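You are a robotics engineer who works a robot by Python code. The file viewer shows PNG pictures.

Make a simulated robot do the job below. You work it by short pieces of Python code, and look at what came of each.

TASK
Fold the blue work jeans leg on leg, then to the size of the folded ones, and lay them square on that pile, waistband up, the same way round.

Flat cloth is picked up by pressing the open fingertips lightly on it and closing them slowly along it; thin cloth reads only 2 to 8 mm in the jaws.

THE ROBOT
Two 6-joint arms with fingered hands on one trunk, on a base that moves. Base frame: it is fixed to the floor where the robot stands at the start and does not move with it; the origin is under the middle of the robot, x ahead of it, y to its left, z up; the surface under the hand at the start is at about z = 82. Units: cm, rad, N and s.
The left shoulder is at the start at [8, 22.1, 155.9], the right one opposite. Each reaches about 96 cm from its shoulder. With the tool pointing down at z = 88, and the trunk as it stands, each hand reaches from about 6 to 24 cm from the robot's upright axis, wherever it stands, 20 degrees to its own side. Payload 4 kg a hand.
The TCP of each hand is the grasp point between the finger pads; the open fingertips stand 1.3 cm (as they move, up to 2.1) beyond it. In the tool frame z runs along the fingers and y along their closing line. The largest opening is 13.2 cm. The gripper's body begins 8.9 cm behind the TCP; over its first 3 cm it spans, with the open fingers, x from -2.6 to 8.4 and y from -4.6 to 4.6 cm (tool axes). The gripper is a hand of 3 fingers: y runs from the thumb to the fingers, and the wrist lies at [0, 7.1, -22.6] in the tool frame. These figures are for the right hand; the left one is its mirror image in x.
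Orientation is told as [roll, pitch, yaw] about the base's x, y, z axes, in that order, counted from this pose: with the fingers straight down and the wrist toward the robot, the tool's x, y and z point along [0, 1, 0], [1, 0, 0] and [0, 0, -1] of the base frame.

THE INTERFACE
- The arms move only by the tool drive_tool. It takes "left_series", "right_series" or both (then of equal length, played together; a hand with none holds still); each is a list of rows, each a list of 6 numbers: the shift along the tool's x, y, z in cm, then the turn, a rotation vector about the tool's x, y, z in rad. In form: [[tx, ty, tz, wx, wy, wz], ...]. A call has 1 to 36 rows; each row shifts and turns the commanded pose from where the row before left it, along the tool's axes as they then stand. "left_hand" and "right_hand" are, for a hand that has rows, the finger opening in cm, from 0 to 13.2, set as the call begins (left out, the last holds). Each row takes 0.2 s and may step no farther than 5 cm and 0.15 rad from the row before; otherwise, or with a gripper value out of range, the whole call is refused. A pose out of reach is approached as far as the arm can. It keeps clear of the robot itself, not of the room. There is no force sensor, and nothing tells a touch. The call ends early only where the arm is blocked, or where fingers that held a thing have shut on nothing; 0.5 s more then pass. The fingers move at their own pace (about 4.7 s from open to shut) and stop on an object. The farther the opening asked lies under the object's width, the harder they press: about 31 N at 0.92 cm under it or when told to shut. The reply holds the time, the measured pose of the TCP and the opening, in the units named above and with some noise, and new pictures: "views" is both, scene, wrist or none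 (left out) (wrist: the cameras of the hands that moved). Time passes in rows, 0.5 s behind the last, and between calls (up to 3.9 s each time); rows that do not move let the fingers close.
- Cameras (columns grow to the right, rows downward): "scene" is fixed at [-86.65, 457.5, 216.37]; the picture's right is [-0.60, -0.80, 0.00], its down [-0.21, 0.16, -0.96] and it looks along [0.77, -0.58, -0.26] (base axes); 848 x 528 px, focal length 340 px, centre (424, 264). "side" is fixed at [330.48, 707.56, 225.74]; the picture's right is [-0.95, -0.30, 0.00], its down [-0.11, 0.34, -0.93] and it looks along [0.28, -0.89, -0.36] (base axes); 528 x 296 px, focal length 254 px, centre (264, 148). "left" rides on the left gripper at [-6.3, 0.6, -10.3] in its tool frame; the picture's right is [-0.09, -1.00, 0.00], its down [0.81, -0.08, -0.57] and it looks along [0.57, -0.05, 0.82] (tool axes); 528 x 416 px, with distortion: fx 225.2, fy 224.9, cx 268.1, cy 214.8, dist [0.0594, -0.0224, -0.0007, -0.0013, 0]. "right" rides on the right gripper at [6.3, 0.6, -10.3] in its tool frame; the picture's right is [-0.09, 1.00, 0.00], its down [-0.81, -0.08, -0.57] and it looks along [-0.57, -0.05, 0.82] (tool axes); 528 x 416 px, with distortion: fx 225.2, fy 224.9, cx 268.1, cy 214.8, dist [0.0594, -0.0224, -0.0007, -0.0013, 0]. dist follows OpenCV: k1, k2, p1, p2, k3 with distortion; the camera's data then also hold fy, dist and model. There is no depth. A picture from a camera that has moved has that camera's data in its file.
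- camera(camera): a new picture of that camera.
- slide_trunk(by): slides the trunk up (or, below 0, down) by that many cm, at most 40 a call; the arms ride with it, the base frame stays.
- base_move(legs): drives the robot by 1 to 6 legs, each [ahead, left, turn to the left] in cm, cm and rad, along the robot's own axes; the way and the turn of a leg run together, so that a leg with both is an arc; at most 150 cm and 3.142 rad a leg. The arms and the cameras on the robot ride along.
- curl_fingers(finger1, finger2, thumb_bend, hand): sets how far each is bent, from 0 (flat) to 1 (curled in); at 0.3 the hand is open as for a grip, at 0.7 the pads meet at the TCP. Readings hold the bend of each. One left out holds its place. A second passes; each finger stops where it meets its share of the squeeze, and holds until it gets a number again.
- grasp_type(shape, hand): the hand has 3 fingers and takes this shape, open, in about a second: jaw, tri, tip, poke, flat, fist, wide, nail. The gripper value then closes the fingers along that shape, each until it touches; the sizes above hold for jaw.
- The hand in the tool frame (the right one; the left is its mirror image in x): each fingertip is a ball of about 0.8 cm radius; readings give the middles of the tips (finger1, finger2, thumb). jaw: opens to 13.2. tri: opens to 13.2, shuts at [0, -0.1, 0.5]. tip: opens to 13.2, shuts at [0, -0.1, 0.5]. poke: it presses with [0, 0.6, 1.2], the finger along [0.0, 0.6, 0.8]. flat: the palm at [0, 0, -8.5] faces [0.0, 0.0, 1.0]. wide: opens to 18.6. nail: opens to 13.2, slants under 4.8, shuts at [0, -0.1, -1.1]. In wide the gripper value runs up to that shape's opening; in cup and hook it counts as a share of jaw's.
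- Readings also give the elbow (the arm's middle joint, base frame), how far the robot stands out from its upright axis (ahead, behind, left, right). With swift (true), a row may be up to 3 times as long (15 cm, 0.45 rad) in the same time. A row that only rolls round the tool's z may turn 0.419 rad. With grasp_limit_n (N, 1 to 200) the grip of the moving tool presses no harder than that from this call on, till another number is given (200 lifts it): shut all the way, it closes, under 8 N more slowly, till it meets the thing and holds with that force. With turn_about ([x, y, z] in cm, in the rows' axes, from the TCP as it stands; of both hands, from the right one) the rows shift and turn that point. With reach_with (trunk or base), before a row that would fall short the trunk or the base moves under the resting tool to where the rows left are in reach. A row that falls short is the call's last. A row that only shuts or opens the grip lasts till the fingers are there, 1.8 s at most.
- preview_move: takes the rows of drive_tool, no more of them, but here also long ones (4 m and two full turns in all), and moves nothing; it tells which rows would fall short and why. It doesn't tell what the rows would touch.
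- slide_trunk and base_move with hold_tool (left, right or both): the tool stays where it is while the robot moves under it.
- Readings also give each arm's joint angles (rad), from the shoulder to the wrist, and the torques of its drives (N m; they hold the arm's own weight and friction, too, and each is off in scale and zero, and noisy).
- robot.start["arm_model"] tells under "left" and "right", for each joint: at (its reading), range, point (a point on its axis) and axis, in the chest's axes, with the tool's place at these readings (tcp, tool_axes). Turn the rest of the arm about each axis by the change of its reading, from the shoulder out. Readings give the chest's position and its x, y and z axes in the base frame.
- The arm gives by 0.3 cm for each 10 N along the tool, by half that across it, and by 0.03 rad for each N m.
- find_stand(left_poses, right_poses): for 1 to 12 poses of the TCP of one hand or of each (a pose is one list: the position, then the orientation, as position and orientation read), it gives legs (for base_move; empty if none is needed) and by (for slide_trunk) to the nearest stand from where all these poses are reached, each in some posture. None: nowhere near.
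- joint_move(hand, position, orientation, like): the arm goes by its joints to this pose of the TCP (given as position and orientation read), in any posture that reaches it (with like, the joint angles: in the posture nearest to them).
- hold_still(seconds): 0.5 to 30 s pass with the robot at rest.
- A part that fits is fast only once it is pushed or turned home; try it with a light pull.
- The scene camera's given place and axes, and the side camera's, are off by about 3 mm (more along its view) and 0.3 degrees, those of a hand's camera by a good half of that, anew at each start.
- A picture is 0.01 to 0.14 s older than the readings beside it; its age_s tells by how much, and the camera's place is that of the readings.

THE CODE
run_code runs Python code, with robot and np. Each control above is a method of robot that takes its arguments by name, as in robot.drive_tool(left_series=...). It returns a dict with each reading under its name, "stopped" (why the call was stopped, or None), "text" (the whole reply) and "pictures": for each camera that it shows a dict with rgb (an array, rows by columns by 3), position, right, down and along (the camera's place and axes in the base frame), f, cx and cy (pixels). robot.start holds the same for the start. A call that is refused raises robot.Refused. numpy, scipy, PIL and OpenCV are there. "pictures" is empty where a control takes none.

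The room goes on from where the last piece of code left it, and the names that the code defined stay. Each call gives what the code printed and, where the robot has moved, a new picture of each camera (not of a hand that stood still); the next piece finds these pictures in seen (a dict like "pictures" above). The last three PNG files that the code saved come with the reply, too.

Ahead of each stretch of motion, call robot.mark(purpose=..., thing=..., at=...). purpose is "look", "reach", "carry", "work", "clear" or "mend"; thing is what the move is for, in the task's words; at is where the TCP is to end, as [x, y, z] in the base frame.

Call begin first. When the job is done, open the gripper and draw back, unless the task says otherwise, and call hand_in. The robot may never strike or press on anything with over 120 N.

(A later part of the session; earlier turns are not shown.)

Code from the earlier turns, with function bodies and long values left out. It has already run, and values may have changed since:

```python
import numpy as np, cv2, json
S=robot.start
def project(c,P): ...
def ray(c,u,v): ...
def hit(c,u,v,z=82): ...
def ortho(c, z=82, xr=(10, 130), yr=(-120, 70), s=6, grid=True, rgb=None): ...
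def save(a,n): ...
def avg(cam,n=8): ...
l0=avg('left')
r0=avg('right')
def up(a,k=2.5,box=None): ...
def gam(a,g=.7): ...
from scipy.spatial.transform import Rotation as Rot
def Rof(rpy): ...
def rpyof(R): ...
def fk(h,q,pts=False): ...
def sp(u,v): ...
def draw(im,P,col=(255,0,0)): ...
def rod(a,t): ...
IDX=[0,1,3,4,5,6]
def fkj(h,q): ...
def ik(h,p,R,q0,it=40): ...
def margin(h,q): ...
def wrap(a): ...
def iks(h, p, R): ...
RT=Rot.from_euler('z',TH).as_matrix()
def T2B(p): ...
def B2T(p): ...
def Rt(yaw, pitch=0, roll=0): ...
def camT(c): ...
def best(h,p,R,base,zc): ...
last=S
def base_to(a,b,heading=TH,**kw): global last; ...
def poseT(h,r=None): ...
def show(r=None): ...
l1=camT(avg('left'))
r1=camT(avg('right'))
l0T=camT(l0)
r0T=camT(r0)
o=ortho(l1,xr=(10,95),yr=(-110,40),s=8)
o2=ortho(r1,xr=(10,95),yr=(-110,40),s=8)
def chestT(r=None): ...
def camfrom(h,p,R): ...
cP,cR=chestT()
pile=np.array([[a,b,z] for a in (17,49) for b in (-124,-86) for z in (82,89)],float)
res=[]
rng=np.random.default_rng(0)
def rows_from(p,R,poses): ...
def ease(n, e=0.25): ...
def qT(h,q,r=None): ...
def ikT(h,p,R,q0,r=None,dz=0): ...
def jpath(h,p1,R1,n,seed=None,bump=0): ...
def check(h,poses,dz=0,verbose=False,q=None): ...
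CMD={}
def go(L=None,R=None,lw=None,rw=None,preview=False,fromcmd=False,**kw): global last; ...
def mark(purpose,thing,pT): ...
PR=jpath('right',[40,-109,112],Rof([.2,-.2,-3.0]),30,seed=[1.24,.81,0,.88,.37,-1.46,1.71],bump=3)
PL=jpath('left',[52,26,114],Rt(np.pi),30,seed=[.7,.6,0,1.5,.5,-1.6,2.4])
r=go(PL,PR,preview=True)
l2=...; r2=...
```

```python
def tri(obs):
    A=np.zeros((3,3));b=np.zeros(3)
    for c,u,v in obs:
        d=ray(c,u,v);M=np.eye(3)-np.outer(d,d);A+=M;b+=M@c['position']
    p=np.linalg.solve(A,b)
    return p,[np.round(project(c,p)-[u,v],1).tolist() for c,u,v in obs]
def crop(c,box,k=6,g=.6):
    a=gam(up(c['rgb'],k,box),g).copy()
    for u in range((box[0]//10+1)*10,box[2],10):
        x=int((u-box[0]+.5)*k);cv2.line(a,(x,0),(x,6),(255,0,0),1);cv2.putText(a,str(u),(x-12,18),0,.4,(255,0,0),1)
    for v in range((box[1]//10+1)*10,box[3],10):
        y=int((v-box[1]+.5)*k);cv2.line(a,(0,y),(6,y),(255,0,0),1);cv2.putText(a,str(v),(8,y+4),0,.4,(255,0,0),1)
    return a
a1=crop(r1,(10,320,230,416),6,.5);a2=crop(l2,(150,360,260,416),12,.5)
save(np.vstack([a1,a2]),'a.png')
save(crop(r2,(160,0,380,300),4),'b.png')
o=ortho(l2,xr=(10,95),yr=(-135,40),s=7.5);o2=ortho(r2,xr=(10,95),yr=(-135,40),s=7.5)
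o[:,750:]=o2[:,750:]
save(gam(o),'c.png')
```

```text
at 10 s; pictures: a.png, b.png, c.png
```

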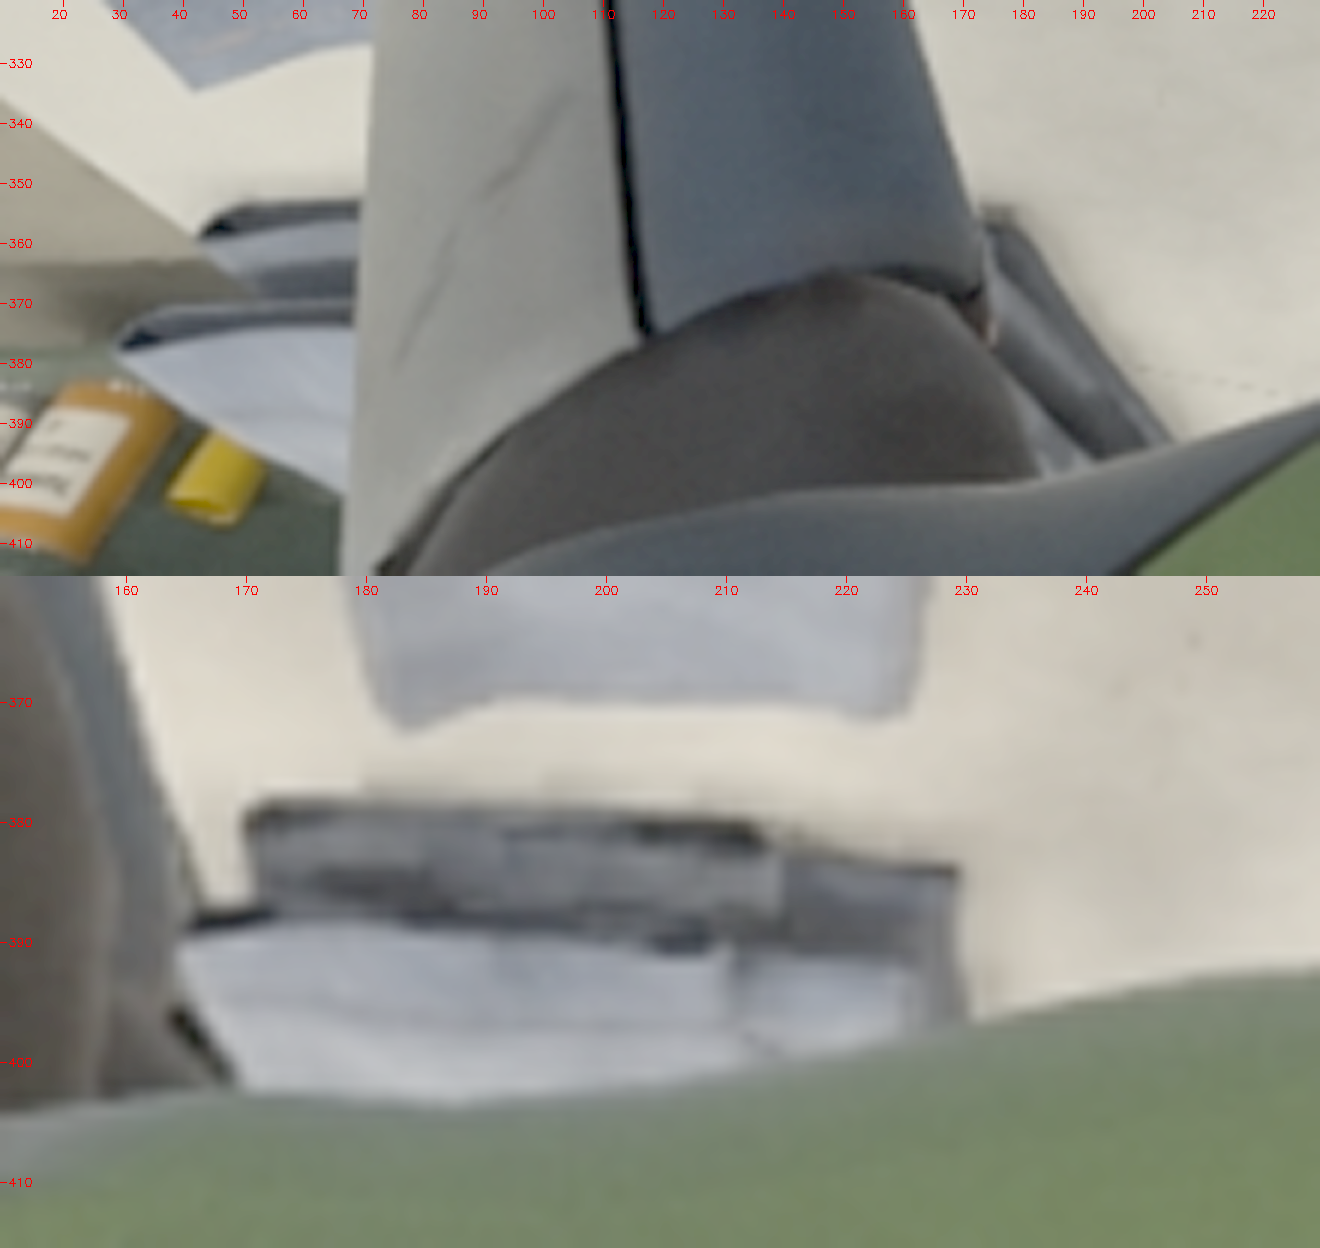

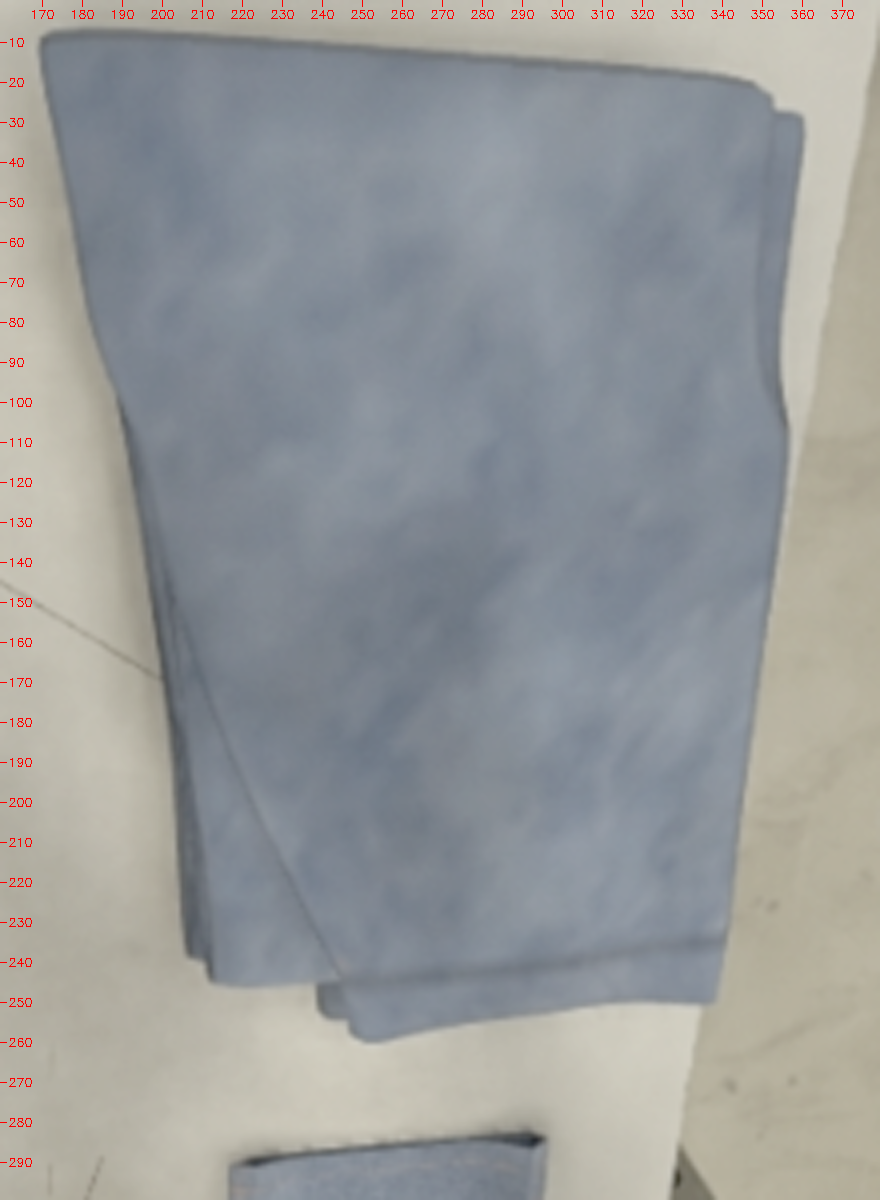

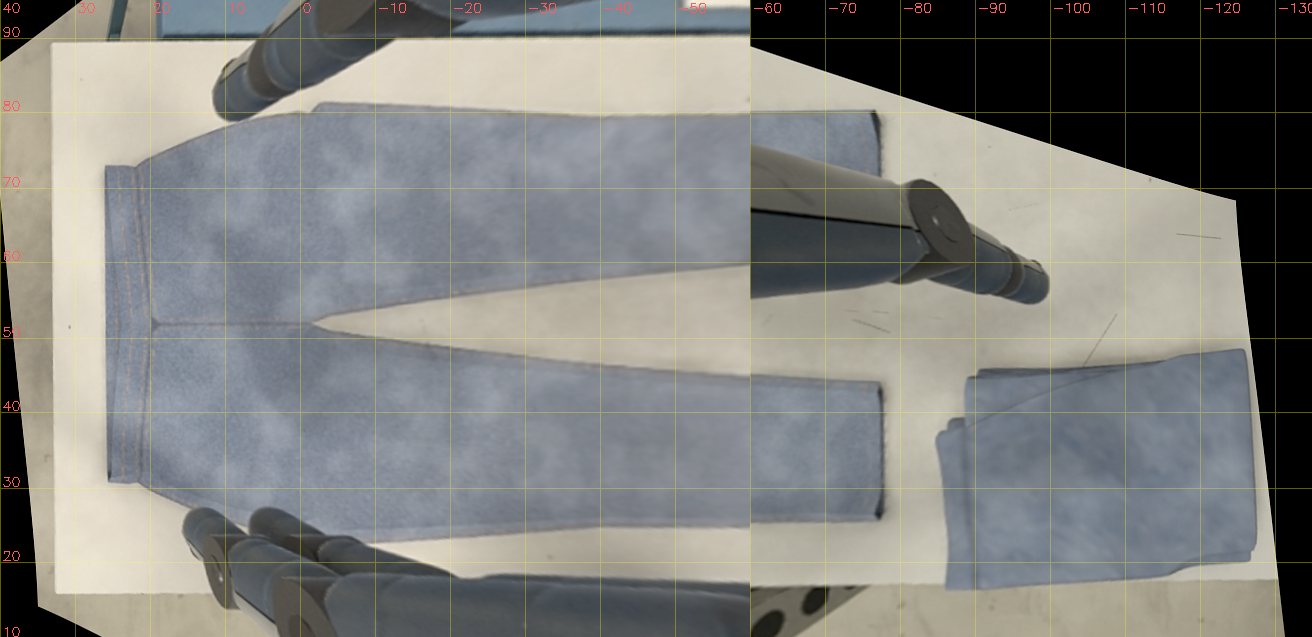

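```python
def patch(c,P,r=14,k=10):
    u,v=project(c,P);u=int(round(u));v=int(round(v))
    im=cv2.copyMakeBorder(c['rgb'],60,60,60,60,cv2.BORDER_CONSTANT)[v+60-r:v+60+r,u+60-r:u+60+r].astype(float)
    im=(im-im.min())/(im.max()-im.min()+1e-6)*255
    a=cv2.resize(im.astype(np.uint8),None,fx=k,fy=k,interpolation=cv2.INTER_CUBIC)
    for i in range(-10,11,5):
        x=int((r+i+.5)*k);cv2.line(a,(x,0),(x,8),(255,0,0),1);cv2.putText(a,str(u+i),(x-12,20),0,.4,(255,0,0),1)
        cv2.line(a,(0,x),(8,x),(255,0,0),1);cv2.putText(a,str(v+i),(10,x+4),0,.4,(255,0,0),1)
    return a
def darkest(c,P,r=5):
    u,v=project(c,P);u=int(round(u));v=int(round(v))
    g=c['rgb'].astype(float).mean(2);g=cv2.GaussianBlur(g,(0,0),.7)-cv2.GaussianBlur(g,(0,0),3)
    w=g[v-r:v+r+1,u-r:u+r+1];j,i=np.unravel_index(w.argmin(),w.shape)
    u+=i-r;v+=j-r;w=np.clip(-g[v-1:v+2,u-1:u+2],0,None)
    return u+(w.sum(0)@[-1,0,1])/w.sum(),v+(w.sum(1)@[-1,0,1])/w.sum()
for P,cs in [([51.5,30.9,82],[l0T,l2]),([81.7,-59.2,82],[r0T,l2])]:
    o=[(c,*darkest(c,P,3)) for c in cs];print(o[0][1:],o[1][1:],tri(o))
row1=np.hstack([patch(c,[52,-1.2,82]) for c in (l0T,l1,l2)]+[patch(l0T,[73,26,83])])
row2=np.hstack([patch(c,[52,-76,82]) for c in (r1,r2)]+[patch(l2,[73,26,83]),patch(l1,[73,26,83])])
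row3=np.hstack([patch(c,[25.5,-78,83]) for c in (r1,r2,l2)]+[patch(l2,[31,26,83])])
row4=np.hstack([patch(c,[80,-77.5,83]) for c in (r1,r2,l2)]+[patch(l0T,[31,26,83])])
save(np.vstack([row1,row2,row3,row4]),'a.png')
```

```text
(np.float64(277.8940861508397), np.float64(274.8931724233545)) (np.float64(270.0569794800905), np.float64(68.2924452719434)) (array([51.61, 30.86, 82.11]), [[0.9, -0.0], [1.2, -0.3]])
(np.float64(359.79040919822535), np.float64(352.65214427459364)) (np.float64(324.3186939373847), np.float64(351.8573313885015)) (array([ 81.74, -59.26,  82.18]), [[0.1, 0.9], [0.0, -0.5]])
at 10 s; pictures: a.png
```

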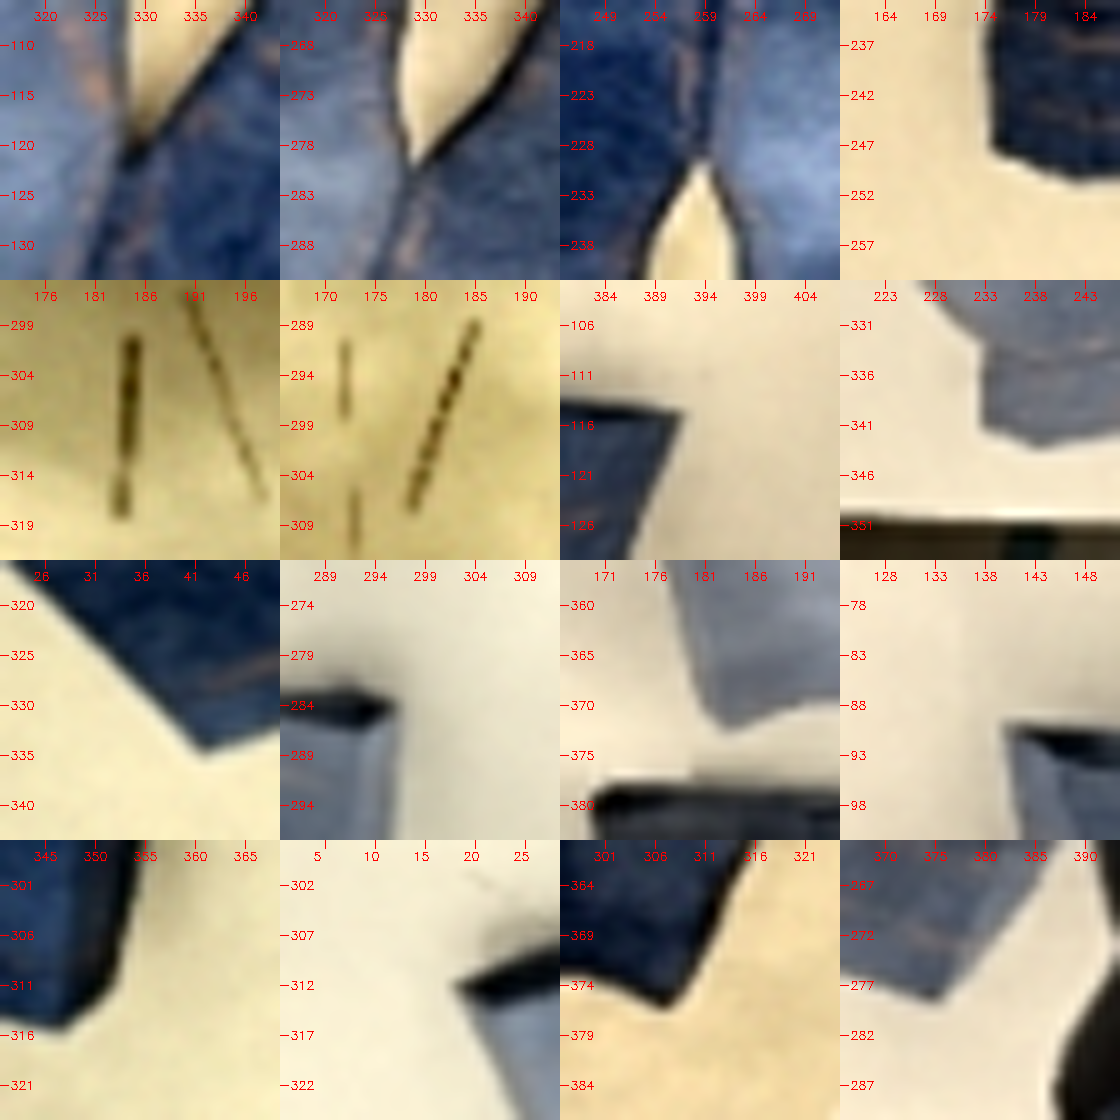

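```python
print('scratch a',tri([(r1,184.8,300.3),(r2,185.1,288.6)]))
print('scratch b',tri([(r1,183.5,318.2),(r2,178.6,307.5)]))
print('crotch',tri([(l0T,329,120),(l1,329,280.5),(l2,258.7,229.3)]))
print('far waist corner',tri([(l0T,174.5,247.7),(l2,392,114.7),(l1,232.7,341.3)]))
print('near waist corner top',tri([(l0T,375.2,278.8),(l2,143,93)]), hit(l2,139.8,89.8,82.8))
print('near hem top',tri([(r1,42.3,335),(r2,292,286.3),(l2,183.2,372.6)]),hit(r2,296.3,284,82.8))
print('far hem top',tri([(r1,346.5,315.7),(r2,22,314),(l2,307.2,376.3)]),hit(r2,18,312.2,82.8))
print('pile top waist near corner',tri([(r1,28.5,378.5),(r2,338,250),(l2,164.3,390.3)]))
print('pile top waist far corner',tri([(r2,247,258),(l2,209.5,391.5)]))
for z in (86,87,88):
    print(z,[hit(r2,u,v,z)[:2] for u,v in [(169.5,8),(351,21),(338,250),(248,258),(212,244.5)]])
```

```text
scratch a (array([ 51.05, -76.79,  79.85]), [[0.8, 0.1], [0.6, 0.2]])
scratch b (array([ 52.14, -75.6 ,  83.94]), [[-1.4, -0.0], [-1.0, -0.3]])
crotch (array([52.21, -1.12, 82.46]), [[0.5, 1.5], [0.8, -0.7], [1.1, 0.2]])
far waist corner (array([72.9 , 26.23, 82.86]), [[0.7, -0.1], [1.9, 0.1], [0.6, -0.4]])
near waist corner top (array([32.36, 25.73, 84.03]), [[1.4, 0.4], [1.6, -0.6]]) [31.12 25.81 82.8 ]
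near hem top (array([ 27.  , -78.2 ,  83.82]), [[-1.1, 0.2], [1.4, -0.0], [1.1, -0.4]]) [ 25.97 -77.92  82.8 ]
far hem top (array([ 78.39, -77.62,  83.8 ]), [[-0.5, 0.5], [-0.4, 0.2], [0.1, -0.3]]) [ 79.7  -77.28  82.8 ]
pile top waist near corner (array([ 18.85, -88.89,  86.34]), [[-1.7, 1.0], [1.3, -0.1], [1.2, -0.8]])
pile top waist far corner (array([ 37.78, -88.45,  86.8 ]), [[1.7, 0.1], [0.8, -0.1]])
86 [array([  47.87, -124.63]), array([  23.98, -125.99]), array([ 18.93, -88.67]), array([ 37.82, -87.96]), array([ 44.5 , -91.37])]
87 [array([  47.71, -124.32]), array([  24.46, -125.64]), array([ 19.54, -89.31]), array([ 37.93, -88.62]), array([ 44.44, -91.93])]
88 [array([  47.56, -124.  ]), array([  24.94, -125.28]), array([ 20.16, -89.95]), array([ 38.04, -89.28]), array([ 44.37, -92.5 ])]
at 10 s; pictures: none, as the robot has not moved
```

```python
print('scratch a',tri([(r1,184.8,300.3),(r2,178.6,307.5)]))
print('scratch b',tri([(r1,183.5,318.2),(r2,185.1,288.6)]))
def lpath(h,p1,R1,n,bump=0,start=None,e=.25):
    p0,Rs=start if start is not None else poseT(h)
    w=Rot.from_matrix(R1@Rs.T).as_rotvec();p1=np.array(p1,float)
    return [(p0+(p1-p0)*s+[0,0,bump*np.sin(np.pi*s)],Rot.from_rotvec(w*s).as_matrix()@Rs) for s in ease(n,e)]
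PR=lpath('right',[76.5,-73,108],Rt(np.pi),16)
PL=lpath('left',[71.3,19.5,108],Rt(np.pi),16)
check('right',PR);check('left',PL)
check('right',[(np.array([77,-73,84]),Rt(np.pi))],dz=-19);check('left',[(np.array([71.4,19.5,84]),Rt(np.pi))],dz=-19)
check('right',[(np.array([31,-73,86]),Rt(np.pi,-.5))],dz=-19,q=np.array([1.3,1,0,2,.5,-1.7,1.8]));check('left',[(np.array([36,19.5,86]),Rt(np.pi,-.5))],dz=-19)
r=go(PL,PR,preview=True)
if 'every row' in r['text']:
    mark('reach','blue work jeans, far side seam at waist and hem',[77,-73,84.3])
    go(PL,PR,lw=6,rw=6)
    last=robot.slide_trunk(by=-19);show()
    print(last['left_fingertips'],last['right_fingertips'])
    r3=camT(avg('right'));l3=camT(avg('left'))
    save(gam(np.vstack([up(r3['rgb'],1.8),up(l3['rgb'],1.8)])),'a.png')
```

```text
scratch a (array([ 52.48, -73.71,  82.02]), [[-0.3, -0.0], [-0.2, -0.1]])
scratch b (array([ 50.76, -78.69,  82.05]), [[-0.3, 0.0], [-0.2, -0.1]])
right min margin 0.33 at row 15 max dq 0.07 end q [ 0.44  0.6   1.18  0.3  -1.15  2.67] min z 108.0
left min margin 0.32 at row 15 max dq 0.05 end q [ 0.46  0.44  1.43  0.3  -1.25  2.68] min z 108.0
right min margin 0.38 at row 0 max dq 0.86 end q [ 0.43  0.61  1.01  0.33 -1.    2.62] min z 84
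left min margin 0.36 at row 0 max dq 0.68 end q [ 0.46  0.43  1.31  0.32 -1.12  2.64] min z 84.0
right min margin 0.2 at row 0 max dq 1.35 end q [ 1.67 -0.35  2.09  1.21 -1.72  1.69] min z 86
left min margin 0.4 at row 0 max dq 0.74 end q [ 1.46 -0.39  2.12  1.18 -1.53  1.76] min z 86.0
left 16 max step 1.66 0.0
right 16 max step 3.92 0.025
every row is in reach
left fingertips at the last pose, as now bent (base frame): [[65.8, 13.5, 107.5], [65.5, 11.1, 107.5], [80.5, 10.6, 107.6]]
right fingertips at the last pose, as now bent (base frame): [[60.5, -81.5, 107.4], [60.8, -79.1, 107.4], [75.4, -82.0, 107.5]]
t 14.3 stopped None base [  8.66 -25.67] -0.001 chest z 155.92
  left [ 71.27  19.56 108.05] [ 0.    0.   -3.14] w 6.0 q [ 0.47  0.43  1.47  0.31 -1.26  2.68] tau [-1.25 18.02  7.71  0.08  0.31  0.  ]
  right [ 76.54 -73.07 107.91] [ 0.01  0.   -3.14] w 6.02 q [ 0.44  0.58  1.22  0.3  -1.16  2.67] tau [ 1.39 21.11  7.87  0.2   0.55 -0.1 ]
t 17.1 stopped None base [  8.66 -25.67] -0.001 chest z 136.9
  left [71.29 19.53 89.13] [ 0.    0.   -3.14] w 6.0 q [ 0.46  0.43  1.47  0.31 -1.26  2.68] tau [-0.24 18.81  7.49  0.12  0.54 -0.03]
  right [ 76.57 -73.17  88.96] [ 0.01  0.   -3.14] w 6.02 q [ 0.44  0.58  1.21  0.3  -1.16  2.67] tau [ 0.67 20.85  7.77  0.18  0.58 -0.05]
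[[-1.25, 3.72, 0.52], [1.17, 3.73, 0.47], [-0.05, -3.91, 0.38]] [[1.24, 3.79, 0.47], [-1.24, 3.89, 0.44], [0.0, -3.9, 0.4]]
at 17 s; pictures: scene, right, left, side, a.png
```

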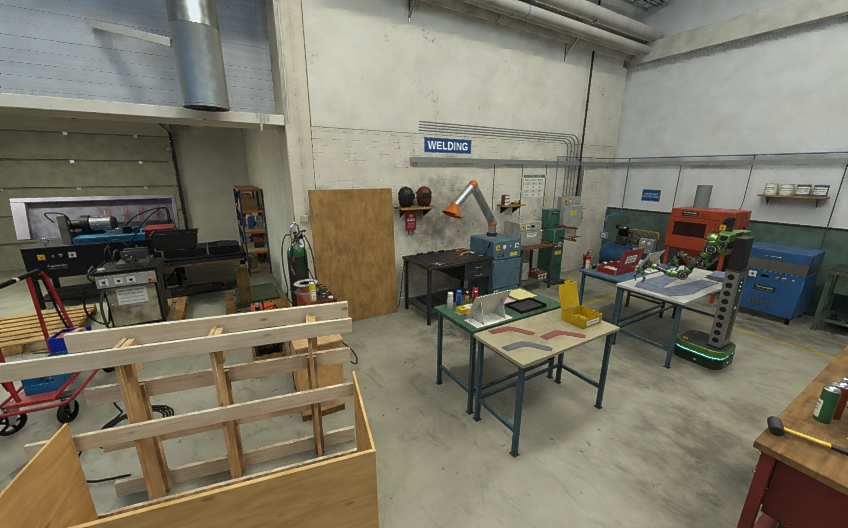

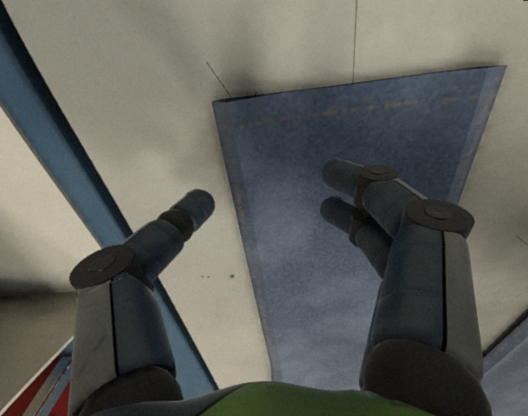

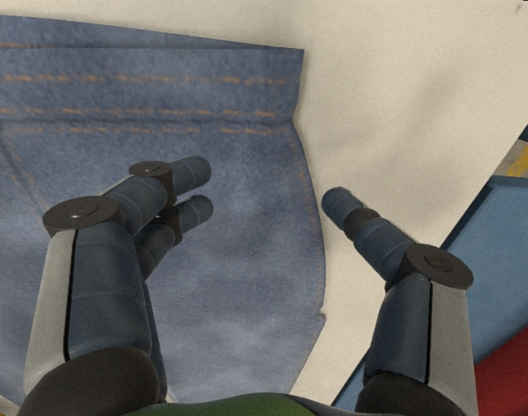

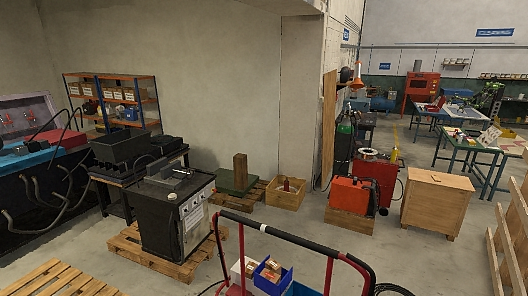

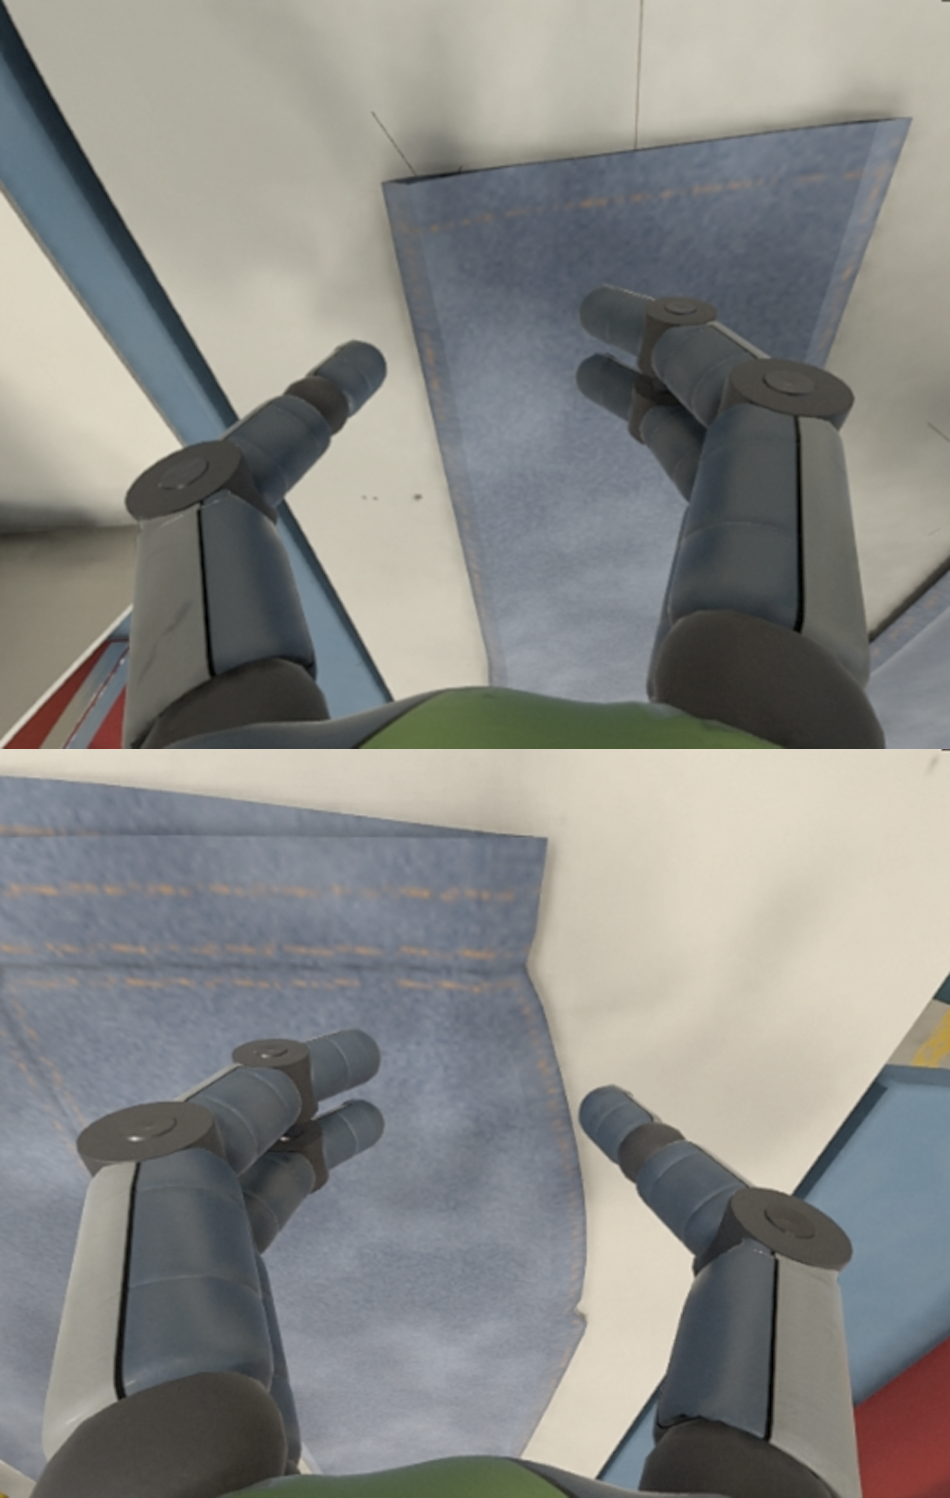

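```python
def ortho2(c,z,xr,yr,s=20,step=2):
    o=gam(ortho(c,z,xr,yr,s,grid=False)).copy();H,W=o.shape[:2];ov=o.copy()
    for x in range(int(np.ceil(xr[0]/step))*step,int(xr[1])+1,step):
        vv=int(round((xr[1]-x)*s));cv2.line(ov,(0,vv),(W,vv),(255,255,0),1)
    for y in range(int(np.ceil(yr[0]/step))*step,int(yr[1])+1,step):
        uu=int(round((yr[1]-y)*s));cv2.line(ov,(uu,0),(uu,H),(255,255,0),1)
    o=cv2.addWeighted(o,.8,ov,.2,0)
    for x in range(int(np.ceil(xr[0]/step))*step,int(xr[1])+1,step):
        vv=int(round((xr[1]-x)*s));cv2.putText(o,str(x),(2,vv+4),0,.4,(255,30,30),1)
    for y in range(int(np.ceil(yr[0]/step))*step,int(yr[1])+1,step):
        uu=int(round((yr[1]-y)*s));cv2.putText(o,str(y),(uu-10,12),0,.4,(255,30,30),1)
    return o
save(np.hstack([ortho2(l3,82.8,(58,86),(0,30)),ortho2(r3,82.8,(58,86),(-84,-54))]),'a.png')
print(tri([(r3,*darkest(r3,[81.7,-59.2,82.05],5)),(r0T,359.8,352.65),(l2,324.3,351.9)]))
print('hem mid top', hit(r3,354,83.5,82.05),hit(r3,354,83.5,82.8))
print('hem corner',tri([(r3,213.3,101.5),(r2,18,312.2),(r1,352,310.5)]))
print('waist corner',tri([(l3,303.8,49.3),(l0T,174.5,247.7),(l2,392,114.7)]))
```

```text
(array([ 81.85, -59.47,  82.11]), [[0.7, -0.4], [0.2, 1.0], [0.2, -0.4]])
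hem mid top [ 70.52 -77.39  82.05] [ 70.76 -77.48  82.8 ]
hem corner (array([ 79.63, -77.37,  82.98]), [[1.6, -1.1], [-0.4, 0.3], [0.4, -0.2]])
waist corner (array([72.8 , 26.24, 82.81]), [[0.7, 0.7], [1.3, -0.2], [1.2, -0.1]])
at 17 s; pictures: a.png
```

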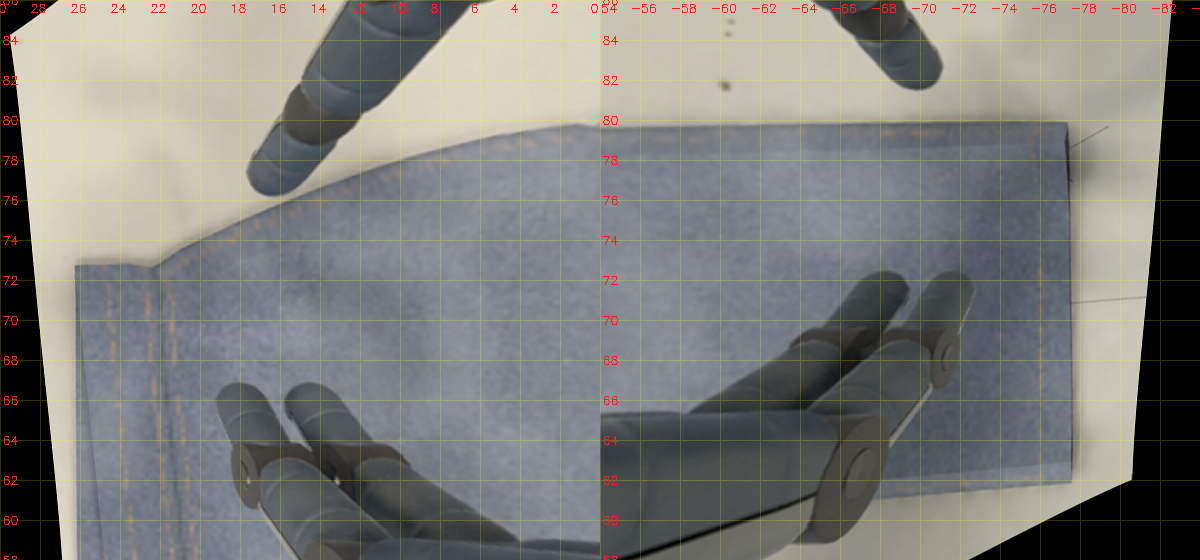

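```python
PL=lpath('left',[71.7,19.5,83.4],Rt(np.pi,.04),8,e=.4)
PR=lpath('right',[77.4,-73,83.4],Rt(np.pi,.04),8,e=.4)
go(PL,PR)
print(last['left_fingertips'],last['right_fingertips'])
def snap(n=4,k=1.8,name='a.png'):
    global cl,cr
    cr=camT(avg('right',n));cl=camT(avg('left',n))
    save(gam(np.vstack([up(cl['rgb'],k),up(cr['rgb'],k)])),name)
    return cl,cr
l4,r4=snap()
```

```text
t 19.2 stopped None base [  8.66 -25.67] -0.001 chest z 136.92
  left [71.71 19.53 83.54] [-0.   -0.03  3.14] w 6.02 q [ 0.45  0.44  1.29  0.3  -1.13  2.64] tau [-0.79 15.92  5.84 -0.15  0.14  0.02]
  right [ 77.37 -72.95  83.5 ] [-0.01 -0.03  3.14] w 6.02 q [ 0.43  0.64  0.97  0.31 -1.01  2.63] tau [ 0.6  19.58  6.39  0.12  0.47 -0.01]
[[-1.25, 3.72, 0.52], [1.17, 3.73, 0.47], [-0.05, -3.91, 0.38]] [[1.24, 3.79, 0.47], [-1.24, 3.89, 0.44], [0.0, -3.9, 0.4]]
at 19 s; pictures: scene, right, left, side, a.png
```

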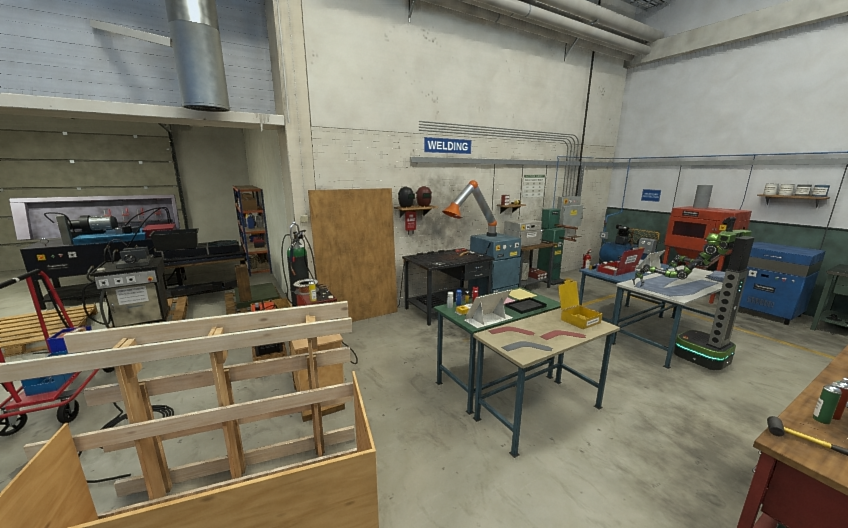

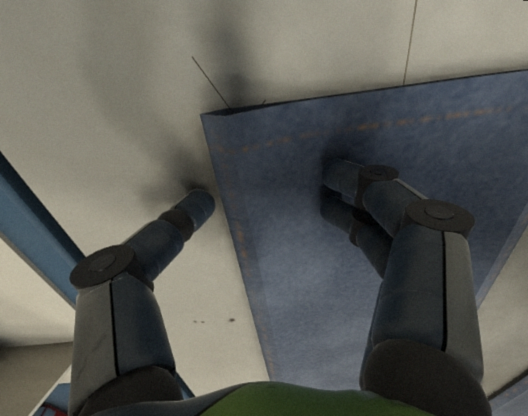

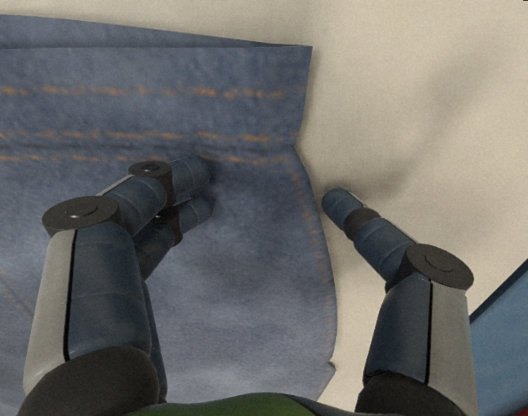

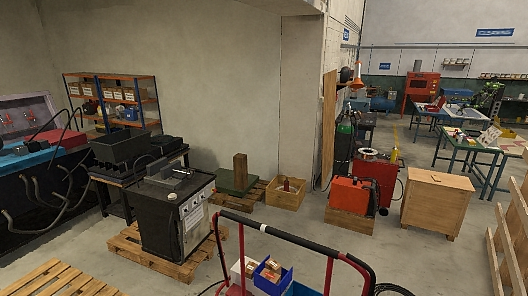

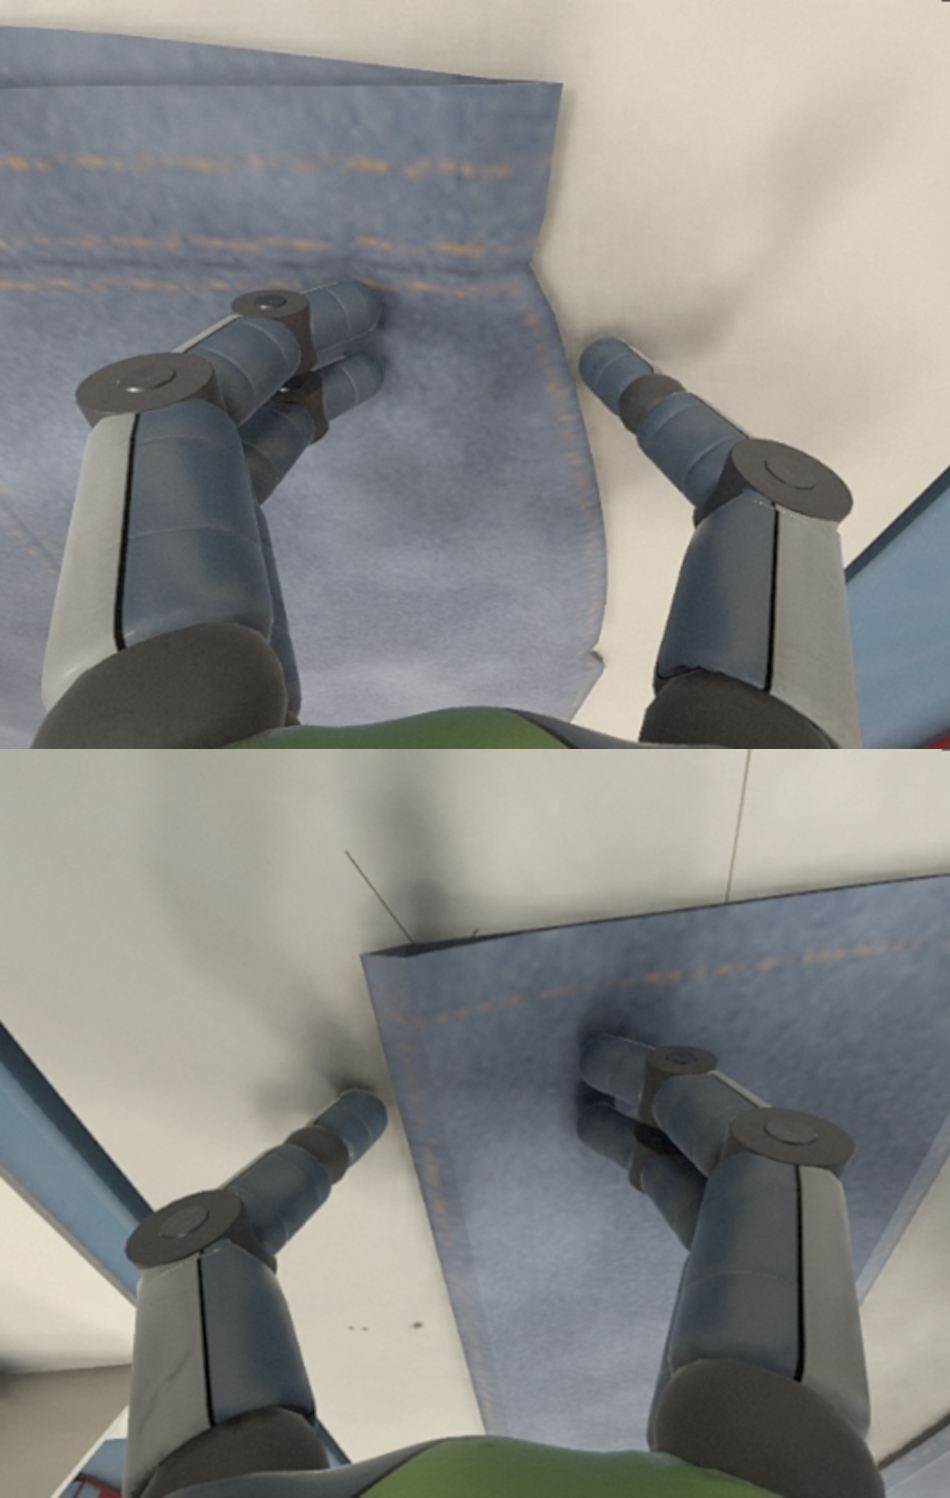

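```python
def close_path(h,d,n=10,dz=-.1,tail=3):
    p,R=CMD[h];d=np.array(d,float)
    P=[(p+d*min(1,(i+1)/n)+[0,0,dz],R) for i in range(n+tail)]
    return P
mark('reach','blue work jeans, pinch the far side seam',[75,-73,83.3])
go(close_path('left',[-2.3,0,0],9),close_path('right',[-2.3,0,0],9),lw=0,rw=0,fromcmd=True)
print(last['left_fingertips'],last['right_fingertips'])
l5,r5=snap()
```

```text
t 22.3 stopped None base [  8.65 -25.67] -0.001 chest z 136.91
  left [69.3  19.53 83.59] [ 0.   -0.04  3.14] w 0.48 q [ 0.47  0.39  1.37  0.31 -1.18  2.63] tau [-0.8  14.18  5.18 -0.17  0.67 -0.13]
  right [ 75.06 -72.95  83.61] [-0.01 -0.04  3.14] w 0.0 q [ 0.44  0.56  1.09  0.31 -1.06  2.63] tau [ 1.52 17.03  5.5  -0.51  0.75 -0.21]
[[-1.26, 1.3, 0.47], [1.16, 1.33, 0.5], [-0.02, -0.47, 0.2]] [[1.1, 0.96, 0.51], [-1.22, 0.92, 0.57], [-0.06, -0.79, 0.55]]
at 23 s; pictures: scene, right, left, side, a.png
```

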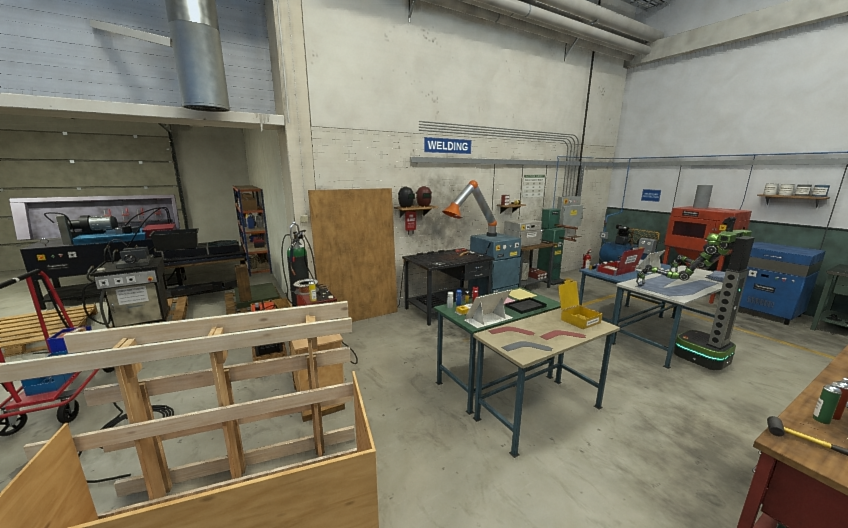

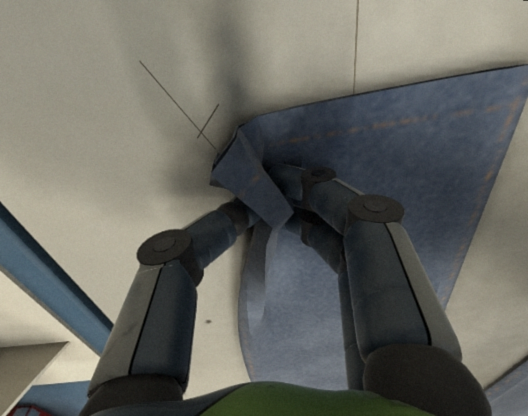

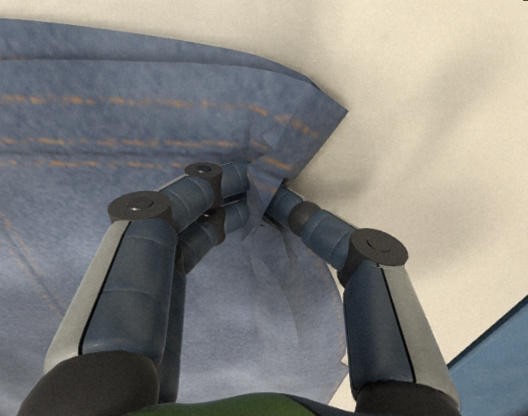

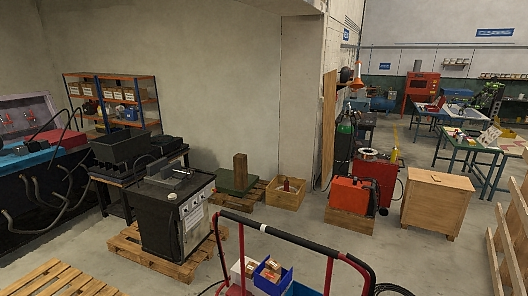

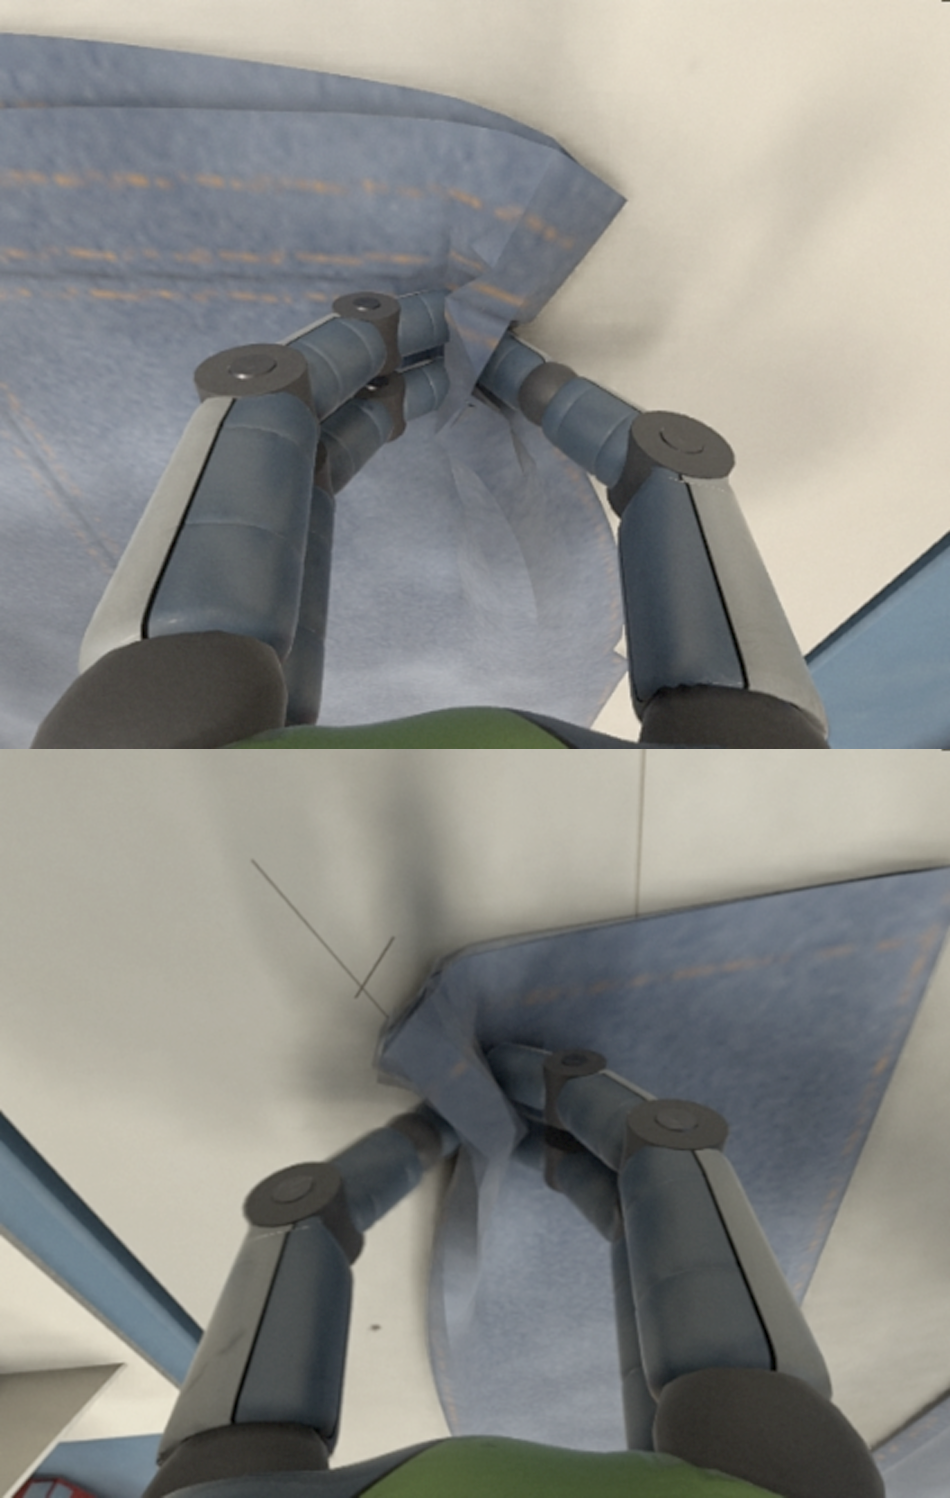

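```python
from scipy.interpolate import CubicSpline,PchipInterpolator
def spline(h,way,n,e=.25,start=None,rot=None):
    # way: list of (p,(yaw,pitch,roll)); first entry is the start
    P=np.array([w[0] for w in way],float);A=np.array([w[1] for w in way],float)
    t=np.linspace(0,1,len(way));cp=PchipInterpolator(t,P) if len(way)<3 else CubicSpline(t,P,bc_type='natural');ca=PchipInterpolator(t,A)
    return [(cp(s),(rot or Rt)(*ca(s))) for s in ease(n,e)]
pl,_=CMD['left'];pr,_=CMD['right']
PL=spline('left',[(pl,(np.pi,.04,0)),([68.3,19.7,87.5],(np.pi,.04,0)),([65.5,19.9,91.5],(np.pi,.02,0))],9)
PR=spline('right',[(pr,(np.pi,.04,0)),([73.6,-73.3,88],(np.pi,.04,0)),([69.5,-73.6,93],(np.pi,.02,0))],9)
mark('work','blue work jeans, fold leg on leg',[31,-73,86])
go(PL,PR,fromcmd=True)
print(last['left_fingertips'],last['right_fingertips'])
l6,r6=snap()
def scn(name='b.png',n=6):
    global sc
    sc=avg('scene',n);save(up(sc['rgb'],9,(610,240,750,315)),name)
scn()
```

```text
t 24.8 stopped None base [  8.66 -25.67] -0.001 chest z 136.9
  left [65.42 19.74 91.31] [ 0.   -0.02  3.14] w 0.48 q [ 0.52  0.33  1.69  0.33 -1.42  2.67] tau [ 1.4  18.66  7.88 -0.84  0.86 -0.37]
  right [ 69.42 -73.39  92.82] [-0.   -0.02 -3.14] w 0.0 q [ 0.5   0.45  1.55  0.31 -1.4   2.68] tau [ 3.48 20.16  8.8  -0.62  1.02 -0.38]
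[[-1.26, 1.3, 0.47], [1.18, 1.17, 0.51], [-0.02, -0.47, 0.2]] [[1.2, 0.78, 0.52], [-1.19, 0.8, 0.48], [-0.01, -0.45, 0.41]]
at 26 s; pictures: scene, right, left, side, a.png, b.png
```

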